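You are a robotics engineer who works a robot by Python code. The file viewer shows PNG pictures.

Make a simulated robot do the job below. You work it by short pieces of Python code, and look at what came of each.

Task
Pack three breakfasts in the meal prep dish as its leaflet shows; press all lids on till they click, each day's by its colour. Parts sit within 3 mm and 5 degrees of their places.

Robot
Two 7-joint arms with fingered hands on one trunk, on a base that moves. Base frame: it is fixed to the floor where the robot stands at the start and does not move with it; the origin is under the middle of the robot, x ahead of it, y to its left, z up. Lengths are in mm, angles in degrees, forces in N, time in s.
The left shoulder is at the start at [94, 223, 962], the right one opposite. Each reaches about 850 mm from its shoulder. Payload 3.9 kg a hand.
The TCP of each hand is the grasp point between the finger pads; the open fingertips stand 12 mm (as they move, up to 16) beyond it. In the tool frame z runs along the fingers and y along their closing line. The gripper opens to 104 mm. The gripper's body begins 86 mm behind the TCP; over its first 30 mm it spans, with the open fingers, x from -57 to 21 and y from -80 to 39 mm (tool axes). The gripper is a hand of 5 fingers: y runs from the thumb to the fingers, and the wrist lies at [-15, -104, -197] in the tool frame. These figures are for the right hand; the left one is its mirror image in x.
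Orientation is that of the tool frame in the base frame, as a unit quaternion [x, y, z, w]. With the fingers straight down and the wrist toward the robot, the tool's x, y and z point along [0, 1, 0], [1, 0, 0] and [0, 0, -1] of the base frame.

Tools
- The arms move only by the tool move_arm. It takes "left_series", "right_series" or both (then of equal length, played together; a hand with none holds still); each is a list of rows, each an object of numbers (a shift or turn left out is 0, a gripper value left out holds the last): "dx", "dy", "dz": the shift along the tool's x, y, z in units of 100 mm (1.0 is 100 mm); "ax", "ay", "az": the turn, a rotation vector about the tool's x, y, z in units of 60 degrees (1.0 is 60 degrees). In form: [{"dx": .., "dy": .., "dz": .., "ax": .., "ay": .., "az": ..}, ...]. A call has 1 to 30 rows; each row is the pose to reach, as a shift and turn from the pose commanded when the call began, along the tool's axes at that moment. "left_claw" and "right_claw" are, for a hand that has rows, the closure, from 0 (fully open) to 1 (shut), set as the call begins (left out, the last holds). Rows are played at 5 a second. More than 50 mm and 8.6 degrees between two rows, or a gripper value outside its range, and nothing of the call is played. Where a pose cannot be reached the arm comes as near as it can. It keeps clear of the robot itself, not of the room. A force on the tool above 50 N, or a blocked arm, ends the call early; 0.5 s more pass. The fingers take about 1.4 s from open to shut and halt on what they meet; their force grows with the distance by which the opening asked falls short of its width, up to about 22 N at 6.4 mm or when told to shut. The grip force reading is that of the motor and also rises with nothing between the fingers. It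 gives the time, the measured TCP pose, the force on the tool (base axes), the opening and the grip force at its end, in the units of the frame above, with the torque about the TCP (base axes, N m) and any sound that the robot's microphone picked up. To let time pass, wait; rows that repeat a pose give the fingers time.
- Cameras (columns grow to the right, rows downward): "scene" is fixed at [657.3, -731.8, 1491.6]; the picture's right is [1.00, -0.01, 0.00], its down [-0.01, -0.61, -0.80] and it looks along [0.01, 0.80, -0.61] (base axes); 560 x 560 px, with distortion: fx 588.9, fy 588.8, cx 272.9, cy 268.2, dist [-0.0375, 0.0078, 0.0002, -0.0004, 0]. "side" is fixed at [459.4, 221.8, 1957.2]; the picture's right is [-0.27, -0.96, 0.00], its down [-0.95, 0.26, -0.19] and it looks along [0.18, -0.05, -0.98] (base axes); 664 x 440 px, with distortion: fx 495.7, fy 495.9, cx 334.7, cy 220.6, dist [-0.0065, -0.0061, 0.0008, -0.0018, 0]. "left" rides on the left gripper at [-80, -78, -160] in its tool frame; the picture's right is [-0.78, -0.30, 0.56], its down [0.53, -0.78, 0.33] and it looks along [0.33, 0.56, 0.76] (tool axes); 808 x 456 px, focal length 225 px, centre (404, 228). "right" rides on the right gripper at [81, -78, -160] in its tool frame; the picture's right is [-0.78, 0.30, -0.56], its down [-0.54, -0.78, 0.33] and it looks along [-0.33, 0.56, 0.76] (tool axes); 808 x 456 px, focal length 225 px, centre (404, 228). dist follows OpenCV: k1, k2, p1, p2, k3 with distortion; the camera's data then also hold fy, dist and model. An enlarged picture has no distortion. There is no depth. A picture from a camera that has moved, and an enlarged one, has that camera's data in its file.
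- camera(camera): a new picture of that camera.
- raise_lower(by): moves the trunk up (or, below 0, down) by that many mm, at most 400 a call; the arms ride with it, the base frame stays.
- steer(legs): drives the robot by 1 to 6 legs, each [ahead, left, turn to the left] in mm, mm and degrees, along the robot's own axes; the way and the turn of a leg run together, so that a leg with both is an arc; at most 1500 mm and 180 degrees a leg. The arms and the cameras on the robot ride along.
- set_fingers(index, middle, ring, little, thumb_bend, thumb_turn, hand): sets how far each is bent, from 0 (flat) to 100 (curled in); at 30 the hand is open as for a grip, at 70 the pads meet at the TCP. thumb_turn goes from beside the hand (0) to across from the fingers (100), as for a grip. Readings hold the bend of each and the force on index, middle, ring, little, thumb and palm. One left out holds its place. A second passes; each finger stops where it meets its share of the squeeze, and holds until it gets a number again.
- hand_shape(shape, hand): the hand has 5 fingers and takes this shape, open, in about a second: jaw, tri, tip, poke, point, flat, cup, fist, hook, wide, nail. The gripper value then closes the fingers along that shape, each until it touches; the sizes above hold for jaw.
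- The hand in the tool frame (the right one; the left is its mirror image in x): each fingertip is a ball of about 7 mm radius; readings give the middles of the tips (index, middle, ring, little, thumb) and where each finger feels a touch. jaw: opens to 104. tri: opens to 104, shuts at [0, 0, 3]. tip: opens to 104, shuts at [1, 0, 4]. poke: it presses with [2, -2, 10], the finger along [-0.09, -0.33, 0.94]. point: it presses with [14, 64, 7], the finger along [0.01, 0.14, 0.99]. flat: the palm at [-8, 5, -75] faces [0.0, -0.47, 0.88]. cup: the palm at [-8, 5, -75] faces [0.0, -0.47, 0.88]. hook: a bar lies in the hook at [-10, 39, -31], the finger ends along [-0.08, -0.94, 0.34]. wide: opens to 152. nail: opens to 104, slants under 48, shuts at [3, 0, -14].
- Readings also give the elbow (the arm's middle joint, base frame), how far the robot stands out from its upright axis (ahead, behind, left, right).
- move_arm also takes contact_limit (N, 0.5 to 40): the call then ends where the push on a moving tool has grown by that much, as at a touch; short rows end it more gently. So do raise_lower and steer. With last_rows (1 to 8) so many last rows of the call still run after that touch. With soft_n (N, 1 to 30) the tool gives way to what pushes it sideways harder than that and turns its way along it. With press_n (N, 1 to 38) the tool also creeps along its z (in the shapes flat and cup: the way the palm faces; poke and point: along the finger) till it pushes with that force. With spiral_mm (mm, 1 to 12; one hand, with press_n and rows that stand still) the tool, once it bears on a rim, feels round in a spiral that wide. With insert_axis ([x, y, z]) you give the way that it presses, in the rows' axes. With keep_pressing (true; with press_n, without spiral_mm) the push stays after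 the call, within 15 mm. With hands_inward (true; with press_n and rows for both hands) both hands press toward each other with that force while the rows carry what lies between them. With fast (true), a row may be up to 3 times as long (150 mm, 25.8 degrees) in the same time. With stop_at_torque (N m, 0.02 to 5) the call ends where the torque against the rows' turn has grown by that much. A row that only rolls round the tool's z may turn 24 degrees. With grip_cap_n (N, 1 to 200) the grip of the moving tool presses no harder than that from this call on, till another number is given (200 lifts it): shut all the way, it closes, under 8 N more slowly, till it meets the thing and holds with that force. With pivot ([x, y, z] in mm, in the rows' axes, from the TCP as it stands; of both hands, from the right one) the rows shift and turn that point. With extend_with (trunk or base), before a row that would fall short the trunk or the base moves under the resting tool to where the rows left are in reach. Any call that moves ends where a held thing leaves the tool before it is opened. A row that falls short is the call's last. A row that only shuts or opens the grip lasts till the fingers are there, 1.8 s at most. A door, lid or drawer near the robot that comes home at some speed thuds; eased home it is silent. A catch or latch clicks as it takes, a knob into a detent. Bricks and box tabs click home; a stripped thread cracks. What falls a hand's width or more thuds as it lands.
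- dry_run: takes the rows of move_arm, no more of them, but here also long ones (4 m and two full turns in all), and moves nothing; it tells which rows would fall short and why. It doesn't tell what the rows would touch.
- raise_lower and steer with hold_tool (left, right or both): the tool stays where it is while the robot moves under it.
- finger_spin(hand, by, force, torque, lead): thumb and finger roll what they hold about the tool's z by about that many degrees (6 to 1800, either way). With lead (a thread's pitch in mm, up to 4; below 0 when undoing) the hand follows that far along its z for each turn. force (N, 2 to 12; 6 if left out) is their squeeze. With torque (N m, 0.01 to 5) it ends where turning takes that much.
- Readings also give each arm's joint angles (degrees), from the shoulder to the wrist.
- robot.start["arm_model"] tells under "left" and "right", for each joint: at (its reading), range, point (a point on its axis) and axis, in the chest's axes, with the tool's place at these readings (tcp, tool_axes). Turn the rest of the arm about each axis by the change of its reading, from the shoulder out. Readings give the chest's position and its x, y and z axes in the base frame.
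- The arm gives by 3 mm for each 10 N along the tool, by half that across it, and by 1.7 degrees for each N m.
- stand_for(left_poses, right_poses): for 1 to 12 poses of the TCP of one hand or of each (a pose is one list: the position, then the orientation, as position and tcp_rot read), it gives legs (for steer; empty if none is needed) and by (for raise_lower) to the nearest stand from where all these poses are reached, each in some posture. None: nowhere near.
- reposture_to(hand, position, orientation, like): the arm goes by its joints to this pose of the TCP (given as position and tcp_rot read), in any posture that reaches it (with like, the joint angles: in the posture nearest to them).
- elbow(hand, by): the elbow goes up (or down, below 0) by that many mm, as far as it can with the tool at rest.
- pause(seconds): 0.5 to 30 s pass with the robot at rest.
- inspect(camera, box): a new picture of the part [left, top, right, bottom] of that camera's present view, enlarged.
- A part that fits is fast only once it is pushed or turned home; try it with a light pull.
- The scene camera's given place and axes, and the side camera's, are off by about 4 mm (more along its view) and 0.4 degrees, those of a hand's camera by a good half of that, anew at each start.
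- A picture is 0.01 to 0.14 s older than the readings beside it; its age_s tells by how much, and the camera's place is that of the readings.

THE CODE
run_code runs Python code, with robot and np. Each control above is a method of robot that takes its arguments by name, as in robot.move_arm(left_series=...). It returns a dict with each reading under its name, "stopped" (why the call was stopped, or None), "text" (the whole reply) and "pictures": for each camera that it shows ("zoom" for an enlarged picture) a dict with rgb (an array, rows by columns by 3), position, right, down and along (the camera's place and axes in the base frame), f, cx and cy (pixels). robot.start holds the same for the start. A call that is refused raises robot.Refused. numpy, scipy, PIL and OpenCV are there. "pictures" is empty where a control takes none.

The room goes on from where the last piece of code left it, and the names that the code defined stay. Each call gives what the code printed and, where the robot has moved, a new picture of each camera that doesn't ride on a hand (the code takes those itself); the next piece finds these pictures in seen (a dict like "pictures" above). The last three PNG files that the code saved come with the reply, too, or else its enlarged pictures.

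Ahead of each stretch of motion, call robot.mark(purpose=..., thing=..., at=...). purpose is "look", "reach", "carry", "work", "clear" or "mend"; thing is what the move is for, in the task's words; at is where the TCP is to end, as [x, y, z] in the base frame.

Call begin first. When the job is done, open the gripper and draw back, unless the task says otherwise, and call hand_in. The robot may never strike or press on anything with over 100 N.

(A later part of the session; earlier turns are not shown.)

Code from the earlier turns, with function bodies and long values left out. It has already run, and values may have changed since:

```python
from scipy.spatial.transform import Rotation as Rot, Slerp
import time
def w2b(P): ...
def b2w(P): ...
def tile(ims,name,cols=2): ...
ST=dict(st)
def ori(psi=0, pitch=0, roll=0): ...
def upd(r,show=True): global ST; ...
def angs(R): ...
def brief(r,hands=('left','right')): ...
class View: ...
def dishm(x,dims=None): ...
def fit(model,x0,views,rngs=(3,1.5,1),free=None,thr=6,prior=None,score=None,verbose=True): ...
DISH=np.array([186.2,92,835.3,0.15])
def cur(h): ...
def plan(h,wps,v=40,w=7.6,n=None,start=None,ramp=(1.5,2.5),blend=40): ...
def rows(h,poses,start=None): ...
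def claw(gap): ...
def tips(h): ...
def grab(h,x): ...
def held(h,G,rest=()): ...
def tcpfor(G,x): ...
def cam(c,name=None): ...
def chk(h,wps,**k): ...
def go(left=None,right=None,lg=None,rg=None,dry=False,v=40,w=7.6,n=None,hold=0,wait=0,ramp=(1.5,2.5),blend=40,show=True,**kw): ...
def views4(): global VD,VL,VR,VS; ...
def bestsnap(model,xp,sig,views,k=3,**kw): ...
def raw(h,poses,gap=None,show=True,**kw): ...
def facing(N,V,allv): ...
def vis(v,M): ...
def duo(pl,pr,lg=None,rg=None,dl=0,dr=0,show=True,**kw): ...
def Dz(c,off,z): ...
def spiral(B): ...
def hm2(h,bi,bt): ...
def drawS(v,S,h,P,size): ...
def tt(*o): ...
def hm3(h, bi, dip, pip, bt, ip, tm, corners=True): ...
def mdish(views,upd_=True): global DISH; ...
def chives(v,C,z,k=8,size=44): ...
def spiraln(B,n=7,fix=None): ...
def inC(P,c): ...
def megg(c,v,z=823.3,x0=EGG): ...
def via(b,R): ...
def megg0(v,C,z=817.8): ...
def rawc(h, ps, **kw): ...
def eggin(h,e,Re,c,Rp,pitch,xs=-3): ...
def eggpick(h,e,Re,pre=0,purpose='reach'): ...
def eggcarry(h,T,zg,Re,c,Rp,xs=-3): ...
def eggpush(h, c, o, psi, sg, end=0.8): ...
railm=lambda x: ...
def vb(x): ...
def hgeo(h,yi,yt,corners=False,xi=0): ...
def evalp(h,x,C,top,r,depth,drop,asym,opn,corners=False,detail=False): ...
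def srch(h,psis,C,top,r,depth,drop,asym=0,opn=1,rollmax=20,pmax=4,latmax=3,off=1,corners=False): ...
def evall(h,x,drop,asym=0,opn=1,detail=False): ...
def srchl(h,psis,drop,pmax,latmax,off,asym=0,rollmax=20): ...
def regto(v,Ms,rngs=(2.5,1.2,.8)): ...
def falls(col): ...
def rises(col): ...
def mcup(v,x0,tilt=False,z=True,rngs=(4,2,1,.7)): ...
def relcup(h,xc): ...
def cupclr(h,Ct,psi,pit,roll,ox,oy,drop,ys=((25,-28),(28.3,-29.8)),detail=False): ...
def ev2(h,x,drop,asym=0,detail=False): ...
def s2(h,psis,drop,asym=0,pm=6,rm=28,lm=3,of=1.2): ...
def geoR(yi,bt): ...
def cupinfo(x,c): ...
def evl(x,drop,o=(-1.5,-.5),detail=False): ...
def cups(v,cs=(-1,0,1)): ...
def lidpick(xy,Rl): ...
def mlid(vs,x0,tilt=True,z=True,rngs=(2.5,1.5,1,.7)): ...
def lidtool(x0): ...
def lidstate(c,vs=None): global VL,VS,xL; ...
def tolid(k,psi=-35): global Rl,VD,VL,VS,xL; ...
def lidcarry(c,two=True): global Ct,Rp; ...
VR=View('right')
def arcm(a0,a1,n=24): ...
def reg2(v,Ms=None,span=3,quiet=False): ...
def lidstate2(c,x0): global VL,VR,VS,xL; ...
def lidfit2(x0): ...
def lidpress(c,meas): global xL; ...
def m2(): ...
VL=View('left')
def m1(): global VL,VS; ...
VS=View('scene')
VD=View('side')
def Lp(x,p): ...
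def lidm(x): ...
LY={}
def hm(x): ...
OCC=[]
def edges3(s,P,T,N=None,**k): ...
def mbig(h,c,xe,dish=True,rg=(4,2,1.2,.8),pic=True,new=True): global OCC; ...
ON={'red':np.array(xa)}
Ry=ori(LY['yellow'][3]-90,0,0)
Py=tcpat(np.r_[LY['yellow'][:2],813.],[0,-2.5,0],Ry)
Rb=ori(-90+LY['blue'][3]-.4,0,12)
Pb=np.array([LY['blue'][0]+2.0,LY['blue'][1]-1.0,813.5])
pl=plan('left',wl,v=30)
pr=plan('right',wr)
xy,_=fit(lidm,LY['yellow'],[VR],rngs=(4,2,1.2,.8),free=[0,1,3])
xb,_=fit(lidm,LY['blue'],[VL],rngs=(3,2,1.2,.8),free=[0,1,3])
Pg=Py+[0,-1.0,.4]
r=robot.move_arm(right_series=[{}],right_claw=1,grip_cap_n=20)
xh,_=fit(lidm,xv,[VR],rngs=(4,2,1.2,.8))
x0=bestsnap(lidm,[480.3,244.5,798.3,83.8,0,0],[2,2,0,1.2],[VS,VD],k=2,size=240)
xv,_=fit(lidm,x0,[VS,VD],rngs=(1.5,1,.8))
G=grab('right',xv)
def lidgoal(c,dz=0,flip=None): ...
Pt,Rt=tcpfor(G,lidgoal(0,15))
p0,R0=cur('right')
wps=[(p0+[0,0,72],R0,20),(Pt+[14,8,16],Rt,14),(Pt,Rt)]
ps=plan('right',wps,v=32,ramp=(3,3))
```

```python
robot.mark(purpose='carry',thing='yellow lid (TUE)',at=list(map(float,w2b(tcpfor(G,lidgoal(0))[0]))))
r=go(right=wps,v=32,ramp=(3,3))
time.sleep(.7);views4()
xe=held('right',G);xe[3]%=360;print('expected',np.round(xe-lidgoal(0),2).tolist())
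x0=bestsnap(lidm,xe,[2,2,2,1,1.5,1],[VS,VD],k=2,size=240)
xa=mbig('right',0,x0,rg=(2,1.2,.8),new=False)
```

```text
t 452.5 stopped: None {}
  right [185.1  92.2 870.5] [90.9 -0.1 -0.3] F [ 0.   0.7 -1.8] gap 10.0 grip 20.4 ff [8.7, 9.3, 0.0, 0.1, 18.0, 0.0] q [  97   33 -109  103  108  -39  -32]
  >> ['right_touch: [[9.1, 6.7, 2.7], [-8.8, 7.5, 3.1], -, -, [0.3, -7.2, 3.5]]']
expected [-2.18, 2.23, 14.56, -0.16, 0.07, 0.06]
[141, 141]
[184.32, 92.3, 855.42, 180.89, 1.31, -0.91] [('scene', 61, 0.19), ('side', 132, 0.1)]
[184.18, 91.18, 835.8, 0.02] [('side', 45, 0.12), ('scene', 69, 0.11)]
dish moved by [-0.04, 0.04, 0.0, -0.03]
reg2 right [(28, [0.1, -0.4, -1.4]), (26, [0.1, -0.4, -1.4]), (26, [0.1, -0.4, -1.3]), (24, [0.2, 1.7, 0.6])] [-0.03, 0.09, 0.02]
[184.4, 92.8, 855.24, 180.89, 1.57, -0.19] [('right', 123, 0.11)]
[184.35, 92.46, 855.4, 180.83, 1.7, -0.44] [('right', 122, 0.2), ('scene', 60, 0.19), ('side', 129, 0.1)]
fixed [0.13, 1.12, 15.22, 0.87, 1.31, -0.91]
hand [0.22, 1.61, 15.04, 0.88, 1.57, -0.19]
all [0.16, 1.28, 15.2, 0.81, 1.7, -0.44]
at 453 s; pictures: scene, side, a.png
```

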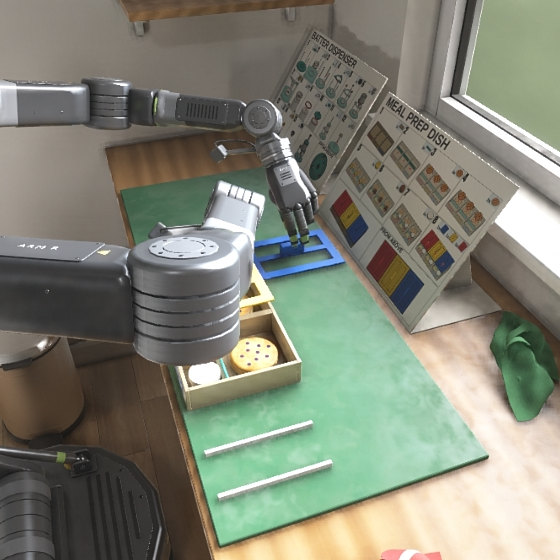

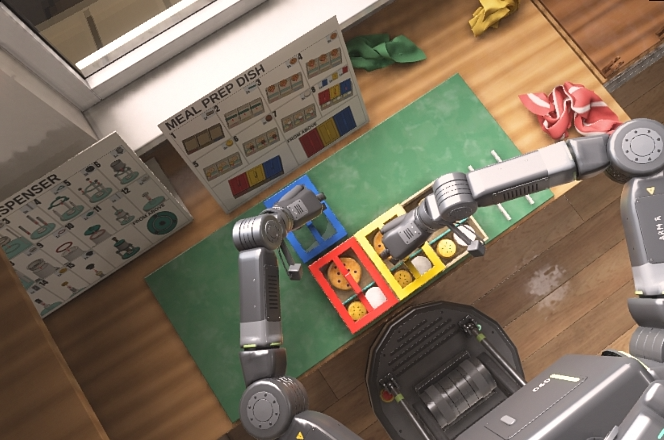

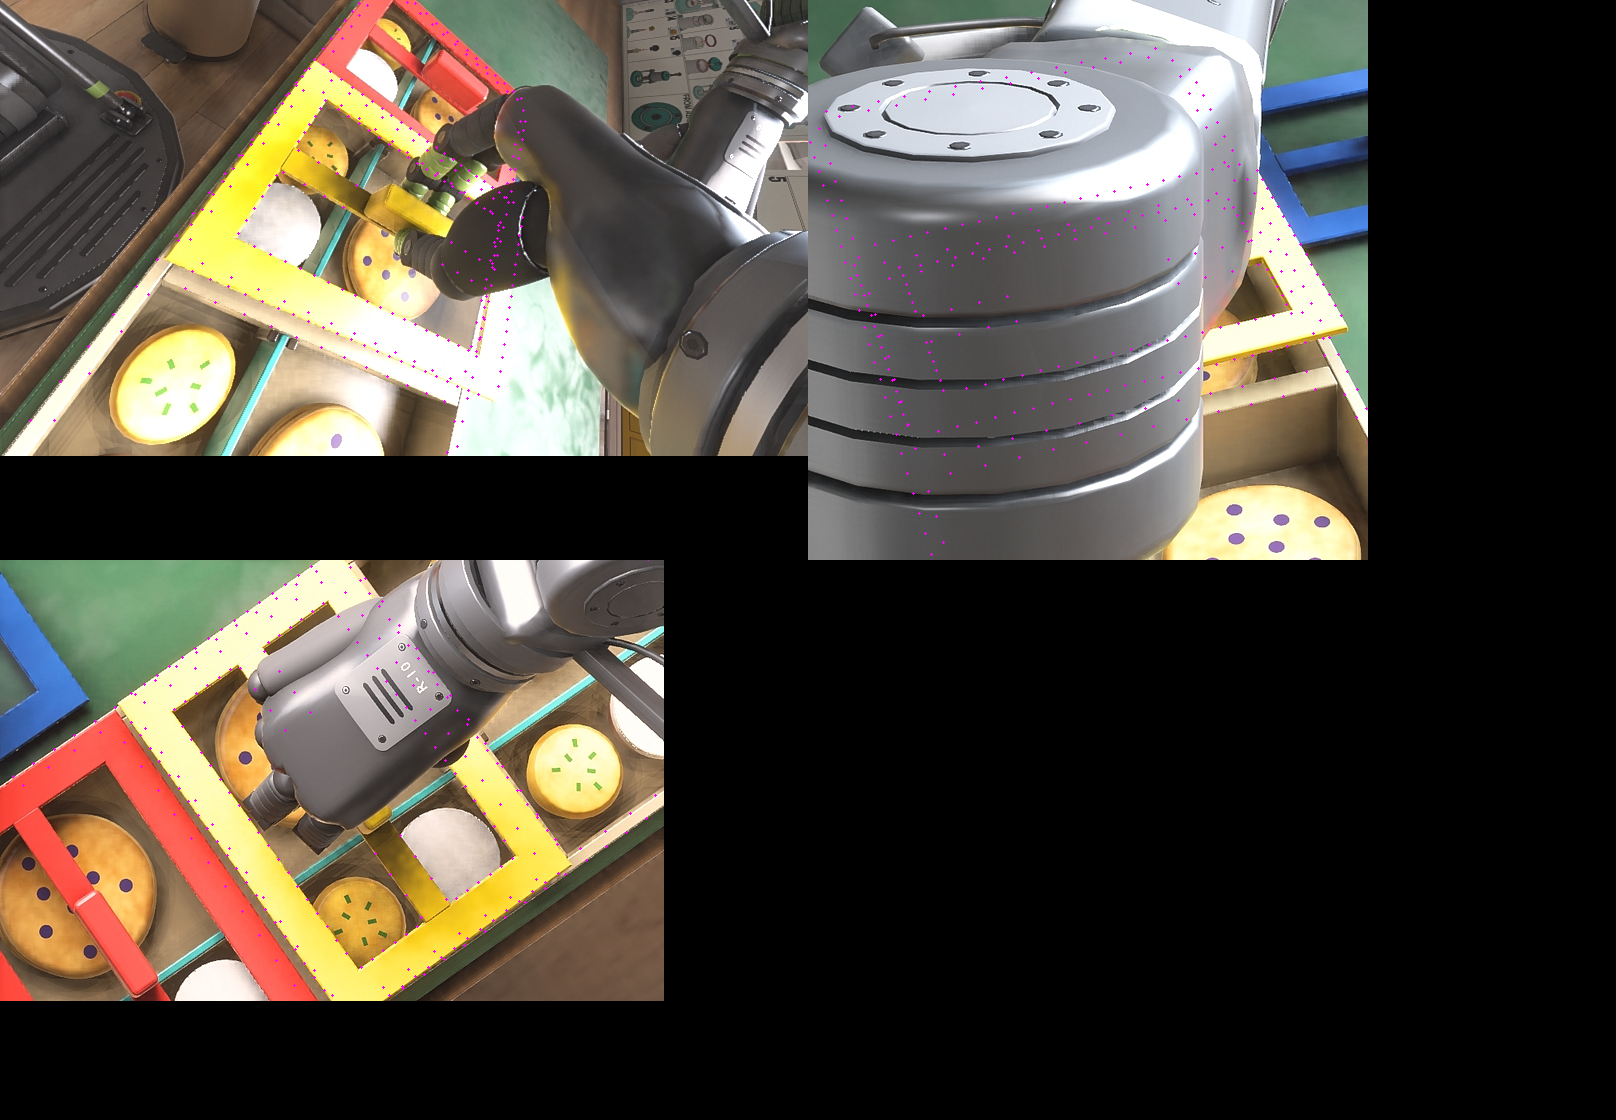

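```python
DISH=np.array([184.22,91.14,835.8,.05])
def mbig2(h,c,xe,rg=(2,1.2,.8),new=True,fixed=None):
    global OCC
    if new: views4()
    vh=VL if h=='left' else VR;fx=fixed or [VS,VD]
    xf,_=fit(lidm,xe,fx,rngs=rg)
    OCC=[xf]+list(ON.values())
    try:
        mdish([VD,VS],False)
        e=vh.edges(*dishm(DISH),rng=1);M=dishm(DISH);Pd=M[0];keep=np.ones(len(Pd),bool);C=b2w(vh.cp()['position'])
        for x in OCC:
            Rl=Rot.from_euler('ZYX',x[3:6],degrees=True).as_matrix();p=(Pd-x[:3])@Rl;cc=(C-x[:3])@Rl
            for z in(0,-3):
                t=(z-p[:,2])/(cc[2]-p[:,2]);q=p+t[:,None]*(cc-p);keep&=~((abs(q[:,0])<64.5)&(abs(q[:,1])<91.5))
    finally: OCC=[]
    Ms=[(M[0][keep],M[1][keep])]
    for x in ON.values():
        m=lidm(x);k=facing(m[2],C-m[0],True);Ms.append((m[0][k],m[1][k]))
    reg2(vh,Ms,span=2)
    xh,_=fit(lidm,xf,[vh],rngs=(2,1.2,.8))
    xa,_=fit(lidm,xh,[vh]+fx,rngs=(1.5,1,.8))
    g=lidgoal(c)
    for n,x in(('fixed',xf),('hand',xh),('all',xa)): print(n,np.round(x-g,2).tolist())
    tile([v.look(xa[:3],s,np.r_[vis(v,lidm(xa)),np.concatenate([m[0] for m in Ms])])['shown'] for v,s in((vh,260),(VD,200))],'a.png',2)
    return xa
xa=mbig2('right',0,xa,new=False)
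G=grab('right',xa)
g=lidgoal(0,7.2);g[1]+=.15
Pt,Rt=tcpfor(G,g)
r=go(right=[(Pt,Rt)],n=3)
time.sleep(.7)
xa=mbig2('right',0,g,rg=(3,1.5,1,.8))
```

```text
[184.29, 92.33, 855.57, 180.87, 1.39, -0.72] [('scene', 62, 0.17), ('side', 132, 0.1)]
[184.18, 91.18, 835.8, 0.01] [('side', 45, 0.11), ('scene', 69, 0.11)]
dish moved by [-0.04, 0.04, 0.0, -0.04]
reg2 right [(96, [0.3, -1.0, -1.1]), (94, [0.4, -0.4, -1.4]), (92, [0.6, 4.3, -1.5]), (90, [0.4, -0.4, -1.3])] [0.06, 0.03, -0.02]
[184.5, 92.5, 855.74, 180.85, 1.51, -0.28] [('right', 123, 0.13)]
[184.34, 92.4, 855.65, 180.84, 1.54, -0.43] [('right', 123, 0.12), ('scene', 58, 0.21), ('side', 129, 0.1)]
fixed [0.07, 1.19, 15.37, 0.82, 1.39, -0.72]
hand [0.28, 1.36, 15.54, 0.8, 1.51, -0.28]
all [0.12, 1.26, 15.45, 0.79, 1.54, -0.43]
t 453.5 stopped: None {}
  right [184.5  92.3 861.6] [90.4  1.2 -0.2] F [ 0.2  0.2 -1.1] gap 10.0 grip 20.1 ff [8.7, 9.4, 0.0, 0.1, 18.0, 0.0] q [  95   33 -109  103  108  -37  -33]
  >> ['right_touch: [[8.6, 7.4, 2.9], [-8.9, 7.2, 3.3], -, -, [-0.1, -8.2, 3.1]]']
[184.41, 91.59, 847.63, 180.38, -0.82, -0.35] [('scene', 68, 0.22), ('side', 130, 0.01)]
[184.26, 91.23, 835.8, 0.03] [('side', 56, 0.19), ('scene', 64, 0.16)]
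dish moved by [0.04, 0.09, 0.0, -0.02]
reg2 right [(95, [0.2, -1.4, -0.6]), (94, [0.2, -1.5, -0.6]), (88, [0.3, -1.0, -0.9]), (87, [0.2, -0.9, -0.7])] [0.04, -0.01, -0.04]
[183.95, 91.09, 847.08, 180.4, 0.29, 0.05] [('right', 121, 0.14)]
[184.4, 91.54, 847.34, 180.35, -0.26, -0.32] [('right', 120, 0.33), ('scene', 69, 0.21), ('side', 130, 0.11)]
fixed [0.19, 0.45, 7.43, 0.33, -0.82, -0.35]
hand [-0.27, -0.05, 6.88, 0.35, 0.29, 0.05]
all [0.18, 0.4, 7.14, 0.3, -0.26, -0.32]
at 454 s; pictures: scene, side, a.png
```

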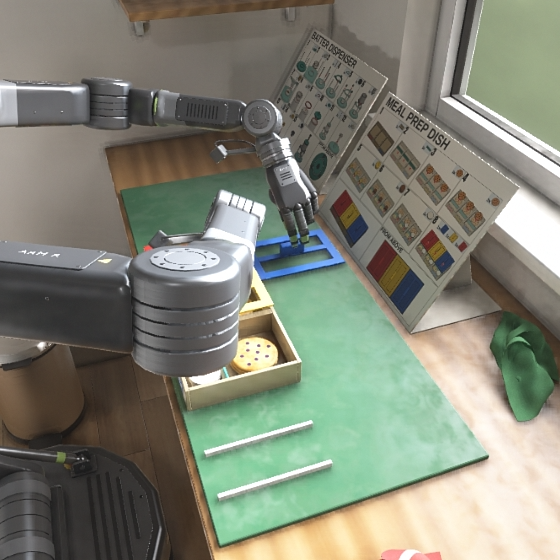

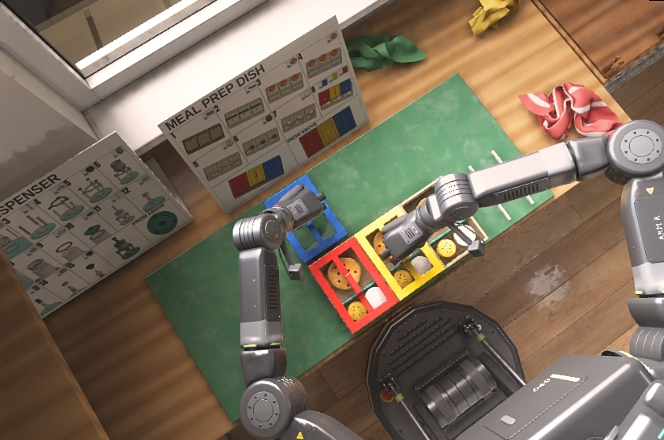

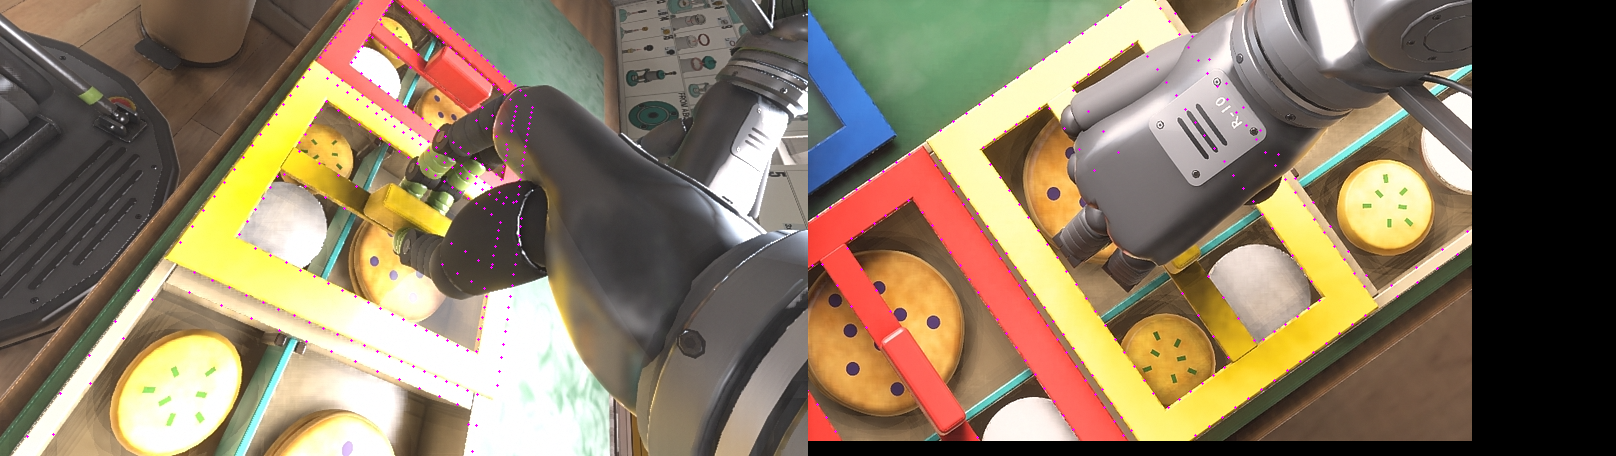

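```python
G=grab('right',xa);p0,R0=cur('right');R1=Rot.from_euler('z',-.27,degrees=True).as_matrix()@R0
r=raw('right',[(p0+[0,-.1,-d],R1) for d in(1.5,4,6.5,8.5)],contact_limit=4)
time.sleep(.4)
xa=mbig2('right',0,lidgoal(0,1.5),rg=(3,1.5,1,.8))
```

```text
t 455.1 stopped: stopped in row 4 (right hand): the force on the tool changed by as much as was asked; the commanded pose now lies on the row's line, as far along as the tool got {}
  right [185.8  91.  855.3] [90.   1.4 -0.1] F [-2.1  1.4  0.7] gap 10.0 grip 19.7 ff [9.4, 10.3, 0.0, 0.1, 18.1, 0.0] q [  94   33 -109  103  107  -37  -32]
  >> ['right_touch: [[8.7, 8.5, 2.7], [-8.7, 7.9, 2.8], -, -, [0.7, -5.8, 3.6]]']
[184.58, 91.28, 842.55, 180.07, -0.9, 0.35] [('scene', 75, 0.31), ('side', 132, 0.09)]
[184.24, 91.17, 835.8, 0.03] [('side', 55, 0.1), ('scene', 53, 0.11)]
dish moved by [0.02, 0.03, 0.0, -0.02]
reg2 right [(100, [0.6, -1.7, -1.4]), (100, [1.0, 4.0, -1.9]), (97, [0.8, -0.9, -1.8]), (96, [0.9, -1.0, -1.9])] [0.05, 0.01, -0.08]
[184.62, 91.02, 841.35, 180.05, 0.32, 0.23] [('right', 124, 0.16)]
[184.78, 91.18, 841.37, 180.05, -0.02, 0.09] [('right', 124, 0.19), ('scene', 70, 0.31), ('side', 132, 0.1)]
fixed [0.36, 0.14, 2.35, 0.02, -0.9, 0.35]
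hand [0.4, -0.12, 1.15, -0.0, 0.32, 0.23]
all [0.56, 0.04, 1.17, 0.0, -0.02, 0.09]
at 455 s; pictures: scene, side, a.png
```

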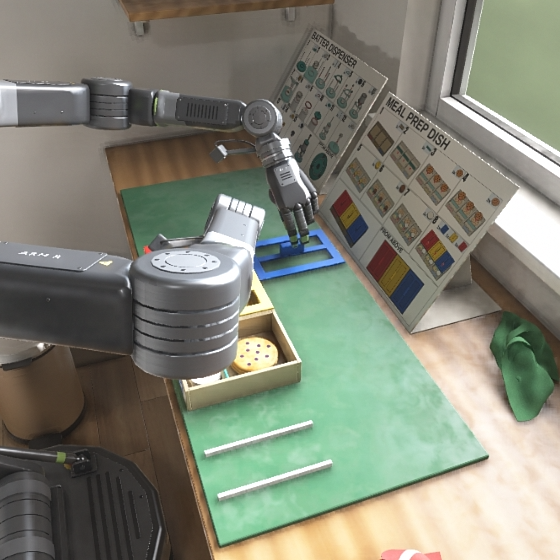

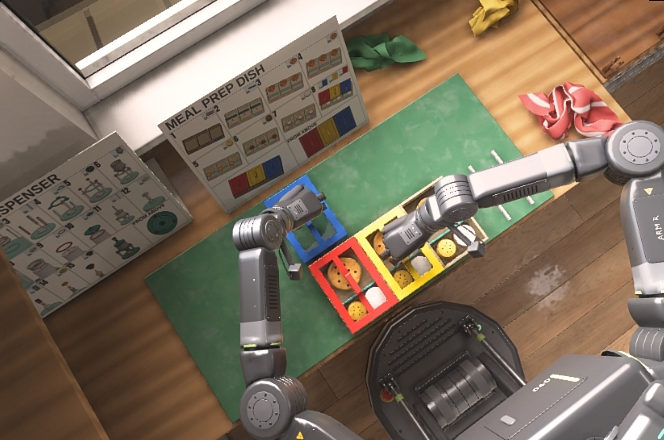

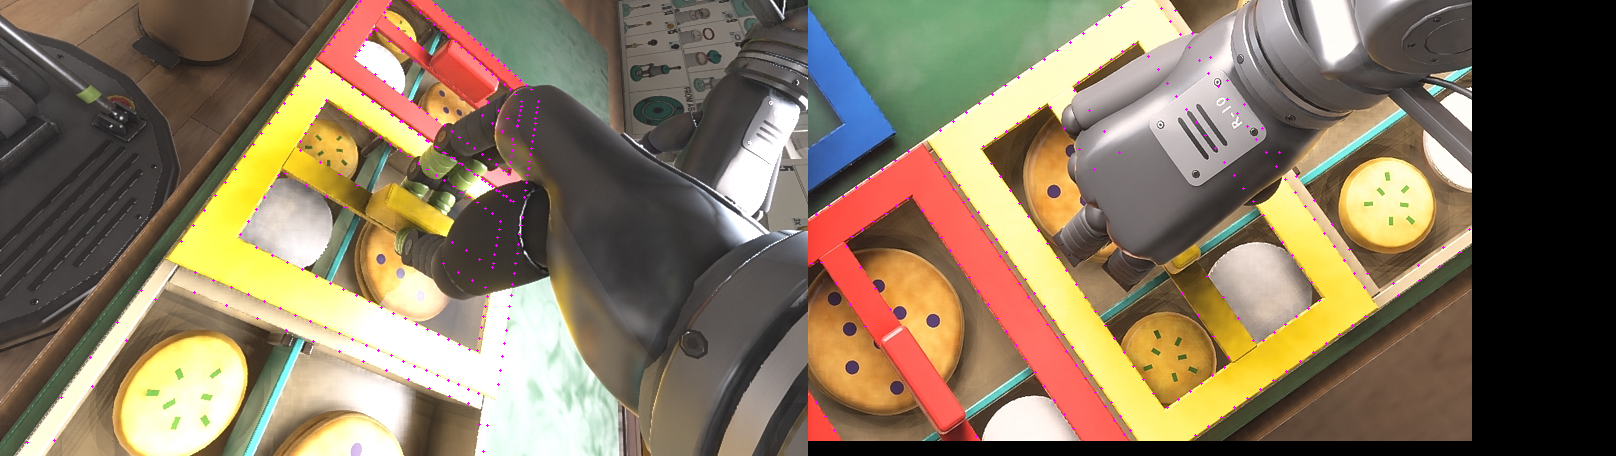

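```python
robot.mark(purpose='work',thing='yellow lid (TUE): press on till it clicks',at=list(map(float,w2b(cur('right')[0]+[0,0,-2]))))
p0,R0=cur('right');ax=(R0.T@np.array([0,0,-1.])).tolist()
r=raw('right',[(p0,R0)]*6,press_n=22,insert_axis=ax)
print(r.get('heard'))
xa=mbig2('right',0,lidgoal(0,.3),rg=(2,1.5,1,.8))
```

```text
t 456.4 stopped: None {'heard': 'snap'}
  right [185.5  89.8 853.1] [90.1  1.7 -0.5] F [ 1.8 -1.6 21.5] gap 10.8 grip 20.2 ff [9.5, 11.3, 0.0, 0.0, 22.9, 0.0] q [  94   33 -109  102  106  -36  -33]
  >> ['right_mean force: [-0.34, -1.02, 14.98]', 'right_touch: [[7.6, 5.9, 3.0], [-9.2, 6.9, 2.2], -, -, [0.5, -7.0, 1.4]]', 'heard: snap']
snap
[184.08, 91.61, 841.3, 179.99, -1.18, 1.02] [('scene', 80, 0.33), ('side', 134, 0.11)]
[184.28, 91.22, 835.8, 0.02] [('side', 59, 0.11), ('scene', 59, 0.19)]
dish moved by [0.06, 0.08, 0.0, -0.03]
reg2 right [(109, [0.7, -0.6, 0.0]), (106, [0.5, -1.4, 0.1]), (105, [0.5, -1.5, -0.0]), (98, [0.5, -0.6, -0.1])] [0.08, 0.05, -0.01]
[184.33, 91.56, 841.46, 180.2, 0.2, 1.28] [('right', 116, 0.11)]
[184.25, 91.52, 840.41, 180.08, 0.17, 0.44] [('right', 123, 0.14), ('scene', 65, 0.2), ('side', 136, 0.13)]
fixed [-0.14, 0.47, 1.1, -0.06, -1.18, 1.02]
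hand [0.11, 0.42, 1.26, 0.15, 0.2, 1.28]
all [0.03, 0.38, 0.21, 0.03, 0.17, 0.44]
at 456 s; pictures: scene, side, a.png
```

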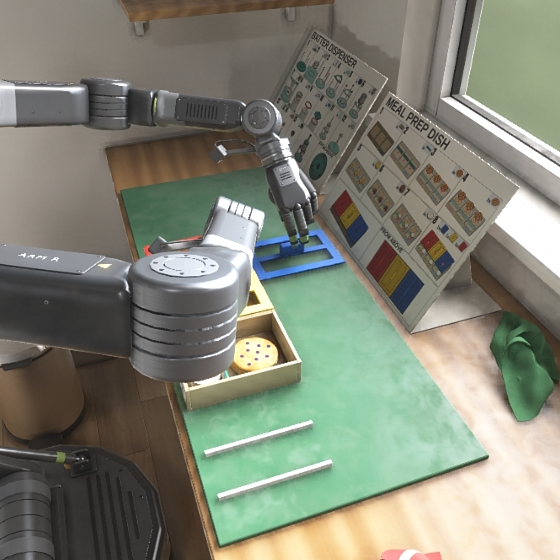

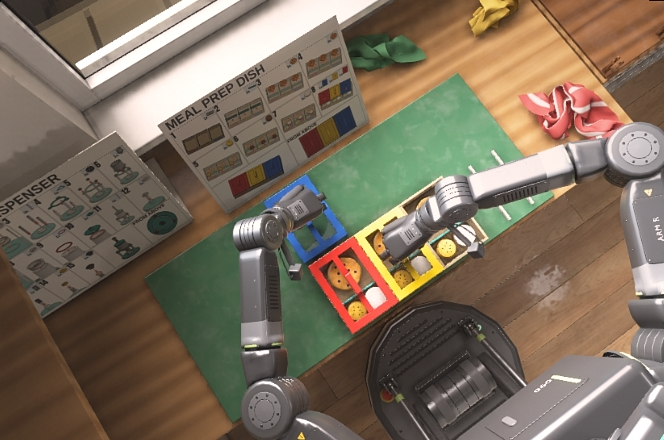

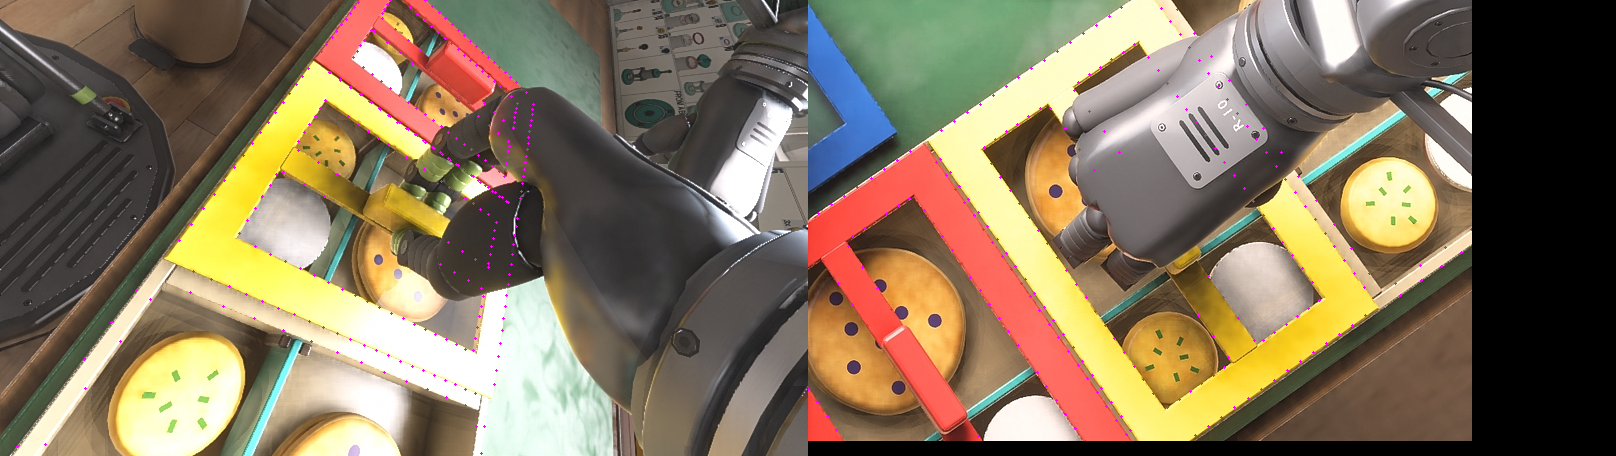

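```python
robot.mark(purpose='work',thing='yellow lid (TUE): light pull to check',at=list(map(float,w2b(cur('right')[0]+[0,0,2]))))
p0,R0=cur('right')
r=raw('right',[(p0+[0,0,d],R0) for d in(3,7,10,12,13,13,13)])
print(r.get('heard'))
time.sleep(.3)
xa=mbig2('right',0,lidgoal(0,0),rg=(1.5,1,.8))
```

```text
t 457.9 stopped: None {}
  right [184.   90.4 854.5] [90.   1.3  0. ] F [-1.6  2.1 -1.8] gap 10.3 grip 20.3 ff [8.4, 10.3, 0.0, 0.1, 16.7, 0.0] q [  94   33 -109  103  106  -37  -32]
  >> ['right_mean force: [-0.05, 2.34, -1.82]', 'right_touch: [[7.4, 8.1, 3.9], [-9.0, 7.9, 3.2], -, -, [0.3, -5.7, 1.6]]']
None
[184.29, 91.52, 840.18, 180.1, -0.96, 0.28] [('scene', 72, 0.28), ('side', 131, 0.11)]
[184.28, 91.17, 835.8, 0.02] [('side', 59, 0.1), ('scene', 54, 0.1)]
dish moved by [0.06, 0.03, 0.0, -0.03]
reg2 right [(109, [1.2, -1.4, -1.4]), (100, [1.2, 3.6, -1.6]), (95, [1.0, -1.2, -1.3]), (93, [1.1, -0.7, -1.1])] [0.05, 0.14, 0.04]
[183.99, 91.47, 840.03, 180.19, 0.26, 0.28] [('right', 121, 0.14)]
[184.26, 91.47, 840.42, 180.07, 0.15, 0.35] [('right', 121, 0.16), ('scene', 68, 0.34), ('side', 132, 0.11)]
fixed [0.07, 0.38, -0.02, 0.05, -0.96, 0.28]
hand [-0.23, 0.33, -0.17, 0.14, 0.26, 0.28]
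all [0.04, 0.33, 0.22, 0.02, 0.15, 0.35]
at 458 s; pictures: scene, side, a.png
```

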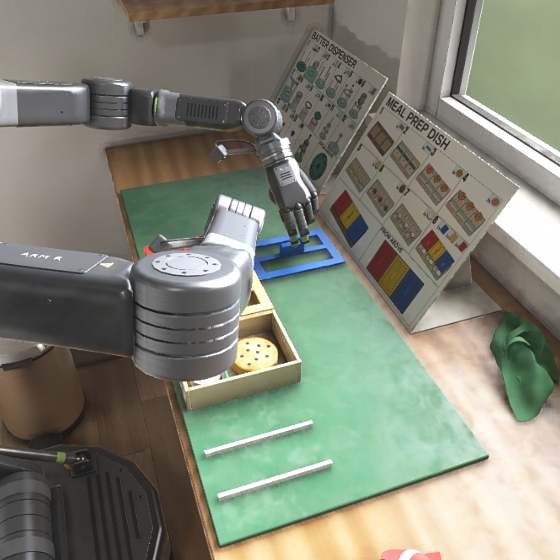

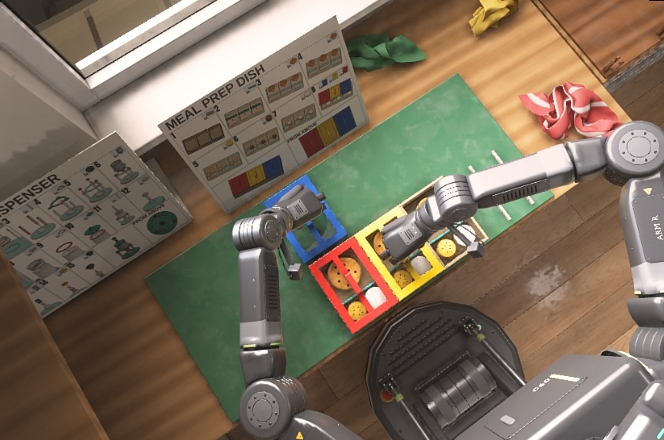

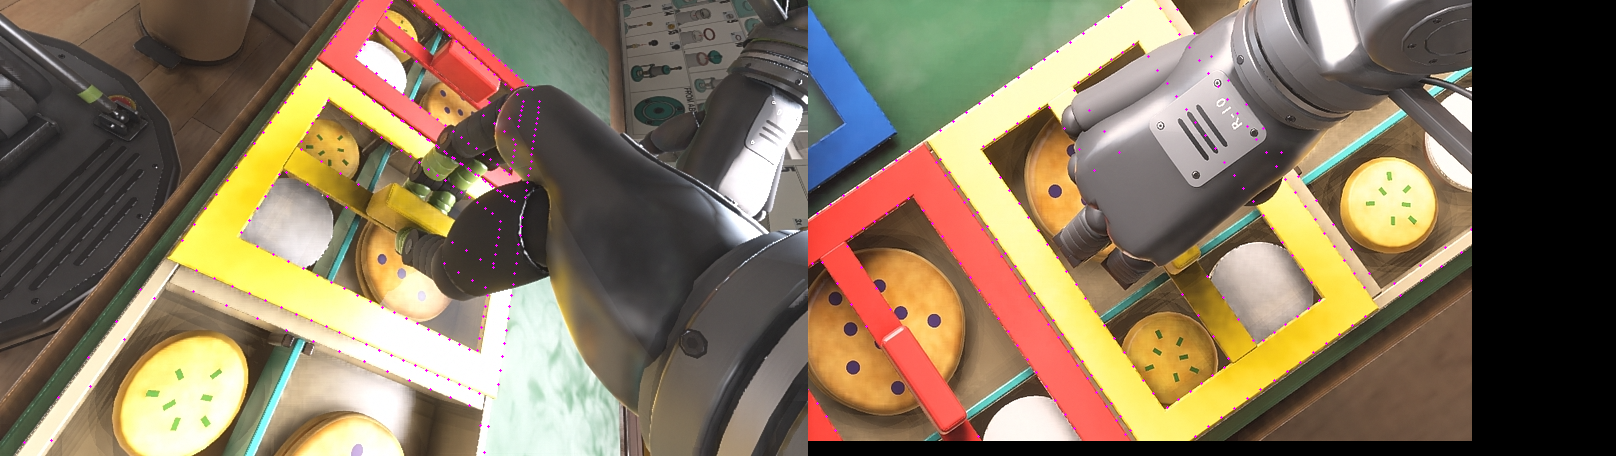

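```python
p0,R0=cur('right')
r=raw('right',[(p0+[0,0,1.3],R0)]*3)
Fz=r['right_mean force'][2];print(Fz,r.get('heard'))
if Fz<-2.5 and not r.get('heard'):
    ON['yellow']=np.array(xa)
    Pp=np.array([500,-45,895.]);Rp=ori(72)
    robot.mark(purpose='clear',thing='yellow lid (TUE)',at=list(map(float,w2b(Pp))))
    r=robot.move_arm(right_series=[{}],right_claw=claw(42));upd(r,False);brief(r,['right'])
    p0,R0=cur('right')
    wr=[(p0+[0,0,45],R0,16),(Pp,Rp)];chk('right',wr)
    pr=plan('right',wr,v=38);print([np.round(p).astype(int).tolist() for p,_ in pr])
```

```text
t 458.6 stopped: None {}
  right [184.1  90.3 854.8] [90.   1.3  0. ] F [-2.2  0.7 -4.8] gap 10.2 grip 19.4 ff [8.3, 10.1, 0.1, 0.1, 16.2, 0.0] q [  94   33 -109  103  106  -37  -32]
  >> ['right_mean force: [0.85, 1.97, -4.47]', 'right_touch: [[7.7, 8.2, 4.1], [-9.2, 8.4, 3.8], -, -, [-0.3, -6.2, 1.8]]']
-4.47 None
t 461.6 stopped: None {}
  right [184.4  90.1 854.6] [89.9  1.3  0. ] F [-0.5  0.4  0.1] gap 42.5 grip 0.1 ff [0.0, 0.0, 0.1, 0.1, 0.1, 0.0] q [  94   33 -109  103  106  -37  -32]
right [(103, 40), (106, 38), (112, 32), (117, 27), (121, 23), (124, 20), (127, 17), (128, 16), (128, 16), (128, 16), (127, 17), (127, 17)] [  91  101 -100  127  114  -56  -57] elbow [ 721.9 -336.6 1147.3]
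[[184, 90, 867], [190, 88, 897], [221, 74, 899], [253, 61, 899], [285, 47, 898], [317, 34, 898], [348, 20, 897], [380, 6, 897], [412, -7, 896], [443, -21, 896], [474, -34, 895], [493, -42, 895], [500, -45, 895]]
at 462 s; pictures: scene, side
```

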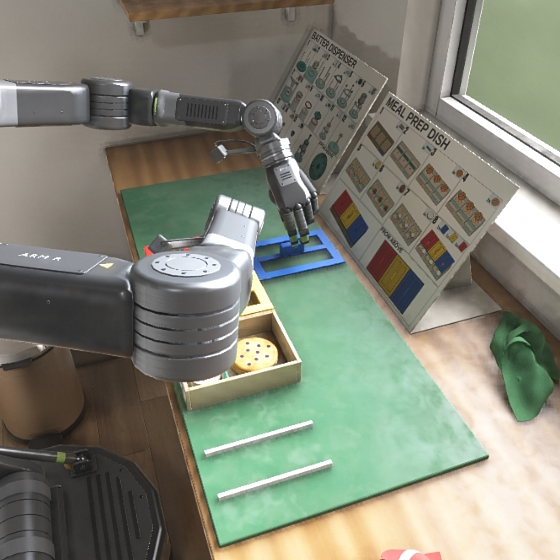

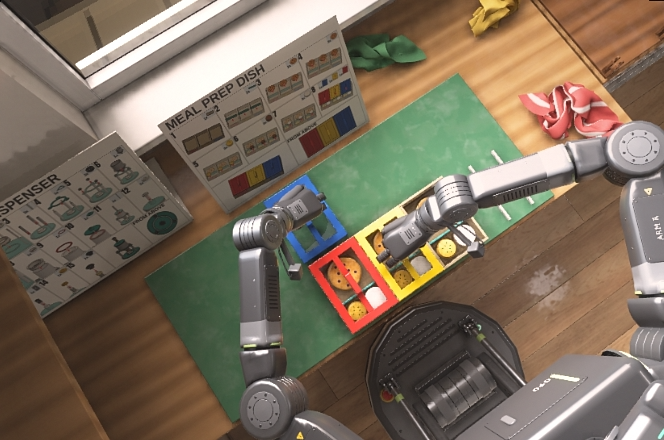

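```python
robot.mark(purpose='reach',thing='blue lid (WED)',at=list(map(float,w2b(Pb))))
cam('left')
Pg=Pb+[.3,.2,.2]
pl=plan('left',[(Pg,Rb)],n=6)
r=duo(pl,pr,lg=30,rg=104,dl=len(pr)-len(pl)-1)
r=robot.move_arm(left_series=[{}],left_claw=1,grip_cap_n=20);upd(r,False);brief(r,['left']);print(tips('left'))
print([l for l in r['text'].split('\n') if 'touch' in l and l.startswith('left')])
time.sleep(.3);views4()
x0=bestsnap(lidm,LY['blue'],[2,2,0,1.2],[VS,VD],k=2,size=240)
xv,_=fit(lidm,x0,[VS,VD],rngs=(1.5,1,.8))
xh,_=fit(lidm,xv,[VL],rngs=(3,2,1.2,.8))
for nm,c in(('red',-1),('yellow',0)):
    x,_=fit(lidm,ON[nm],[VS,VD],rngs=(1.5,1,.8));ON[nm]=x;print(nm,np.round(x-lidgoal(c),2).tolist())
tile([VL.look(np.r_[xv[:2],812],200,vis(VL,lidm(xh)))['shown'],VS.look(Dz(-.5,[0,0],4),260)['shown']],'a.png')
```

```text
t 465.3 stopped: None {}
  left [ 59.6 284.7 813.7] [-90.    0.2  12.1] F [-0.5 -0.  -0.3] gap 29.0 grip 0.0 ff [0.0, 0.0, 0.0, 0.0, 0.0, 0.1] q [ 72  25 -74  56 102 -60 -76]
  right [501.6 -43.8 895.2] [72.3  0.2  0.1] F [ 0.5 -0.5  0.2] gap 94.8 grip 0.0 ff [0.0, 0.0, 0.0, 0.0, 0.0, 0.1] q [ 104  101 -111  126  113  -59  -56]
t 467.0 stopped: None {}
  left [ 59.1 284.8 813.6] [-90.    0.2  11.9] F [-0.5 -0.3  0.2] gap 6.7 grip 19.9 ff [10.3, 7.1, 0.1, 0.0, 16.6, 0.0] q [ 72  25 -74  56 102 -60 -76]
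[[ 65.8 276.1 808. ]
 [ 65.6 293.1 811. ]
 [ 52.  297.1 875.5]
 [ 50.8 306.8 883.4]
 [ 42.  285.7 810.9]]
['left_touch: [[-9.7, 3.2, 5.9], [8.2, 2.9, 4.8], -, -, [-0.1, -11.6, 3.4]]']
[142, 142]
[54.42, 284.51, 798.55, 0.49, 0.04, -0.05] [('scene', 132, 0.07), ('side', 128, 0.2)]
[55.83, 283.22, 798.41, -0.31, -0.32, 0.03] [('left', 110, 0.14)]
[57.85, 91.36, 840.36, -0.08, -0.11, -0.05] [('scene', 137, 0.11), ('side', 152, 0.2)]
red [-0.07, 0.33, 0.16, -0.13, -0.11, -0.05]
[184.3, 91.33, 840.32, 180.08, -0.04, 0.05] [('scene', 133, 0.11), ('side', 152, 0.1)]
yellow [0.08, 0.19, 0.12, 0.03, -0.04, 0.05]
at 483 s; pictures: scene, side, a.png
```

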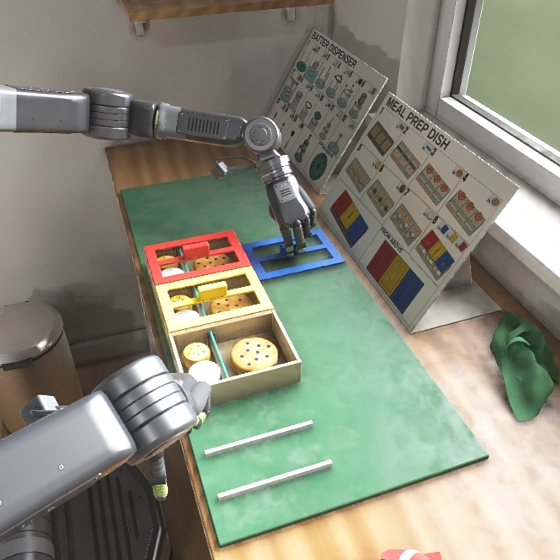

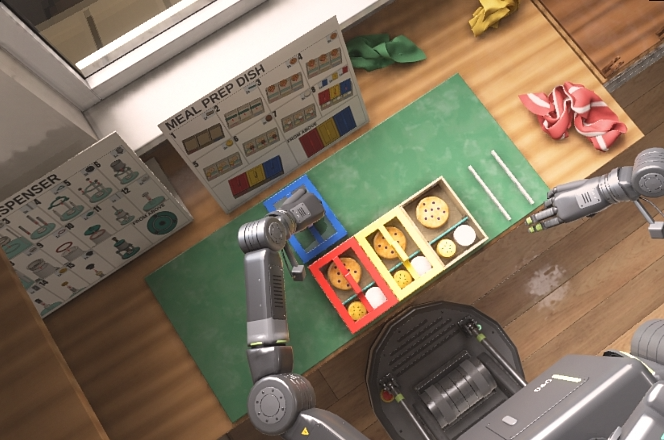

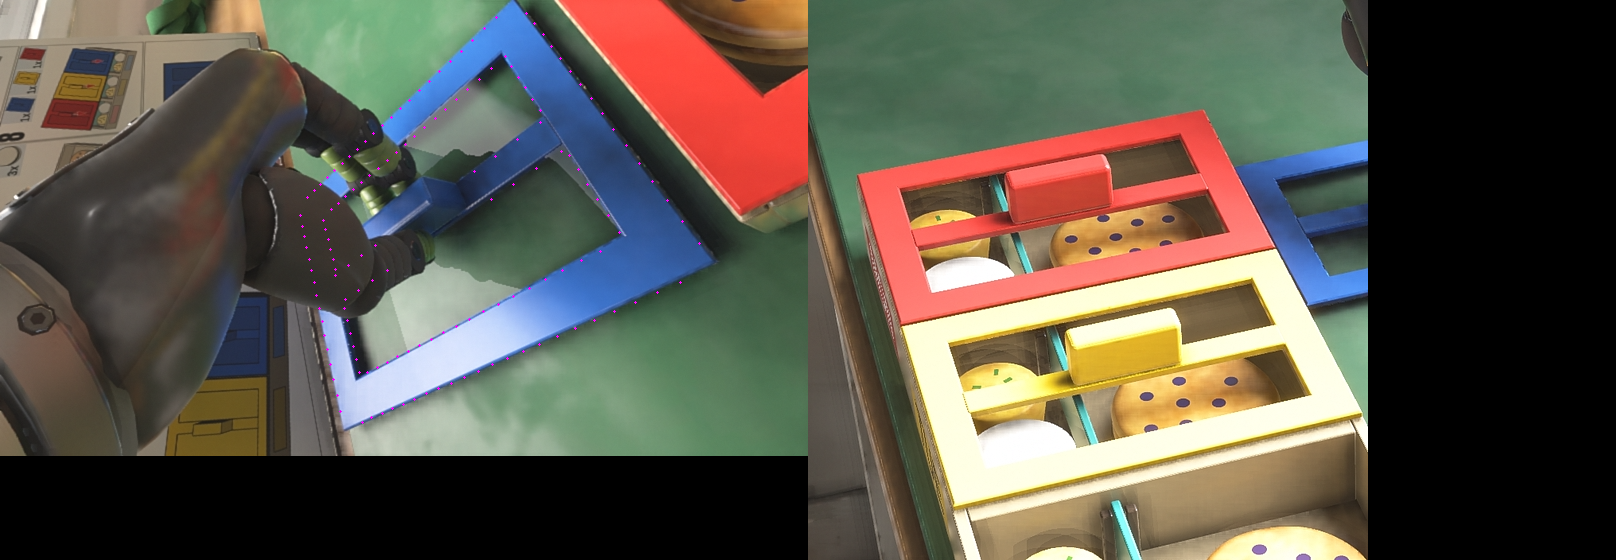

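```python
views4()
x0=bestsnap(lidm,xv,[2,2,1,1.2,1,1],[VS,VD],k=2,size=240)
xv,_=fit(lidm,x0,[VS,VD],rngs=(1.5,1,.8))
xh,_=fit(lidm,xv,[VL],rngs=(3,2,1.2,.8))
tile([VL.look(np.r_[xv[:2],812],200,vis(VL,lidm(xh)))['shown'],VD.look(Dz(1,[0,0],-10),210)['shown']],'a.png')
```

```text
[180, 181]
[54.94, 286.28, 798.34, -0.82, -0.8, 1.46] [('scene', 84, 0.31), ('side', 67, 0.32)]
[54.97, 283.97, 800.54, -3.27, 0.6, 1.58] [('left', 102, 0.24)]
at 496 s; pictures: a.png
```

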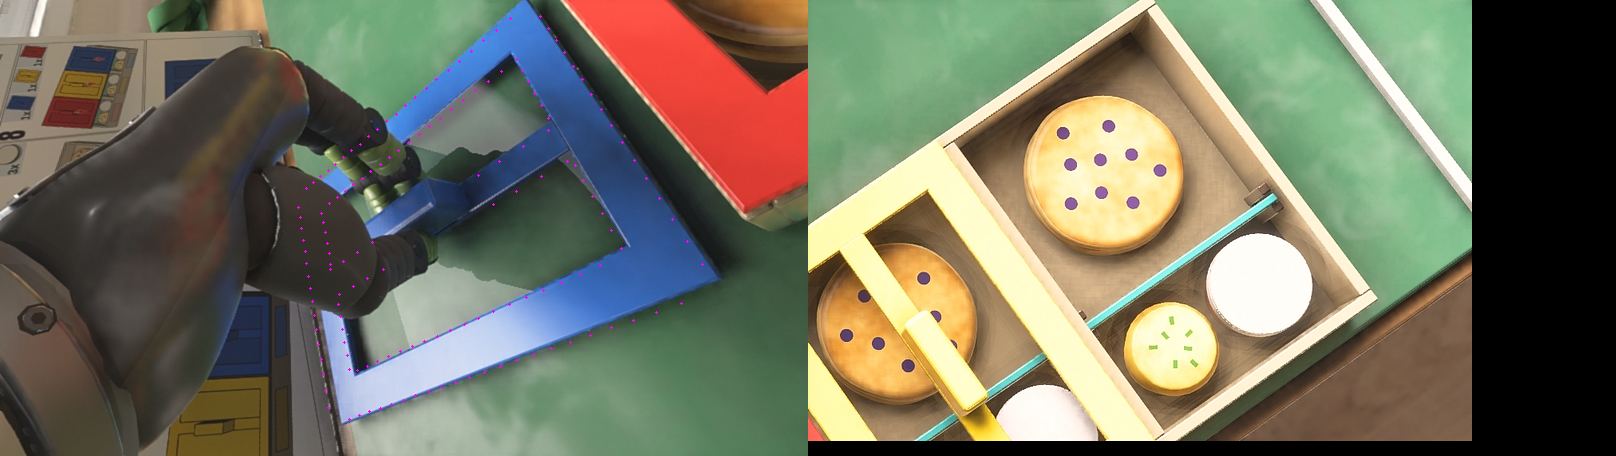

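```python
r=robot.pause(seconds=.5);upd(r,False);brief(r,['left']);print(ST['left_fingertips'])
print([l for l in r['text'].split('\n') if ('touch' in l or 'torque' in l) and l.startswith('left')])
VL=View('left');VS=View('scene');VD=View('side')
tile([VL.look(np.r_[xv[:2],812],90)['shown'],VS.look(np.r_[xv[:2],812],90)['shown'],VD.look(np.r_[xv[:2],800],230,vis(VD,lidm(LY['blue'])))['shown'],VS.look(np.r_[xv[:2],800],230,vis(VS,lidm(LY['blue'])))['shown']],'a.png',2)
```

```text
t 498.4 stopped: None {}
  left [ 59.6 284.6 813.8] [-90.    0.2  11.9] F [ 0.6 -0.1  0.1] gap 3.0 grip 20.0 ff [10.9, 9.1, 0.1, 0.0, 19.8, 0.0] q [ 72  25 -74  56 102 -60 -76]
[[-7.5, 6.9, 5.5], [7.6, 6.5, 4.3], [25.0, -4.5, -64.4], [36.8, -6.5, -71.1], [-1.1, -16.6, 4.1]]
['left_touch: [[-8.2, 2.6, 4.7], [8.8, 1.7, 4.3], -, -, [-0.5, -11.8, 2.5]]']
at 501 s; pictures: scene, side, a.png
```

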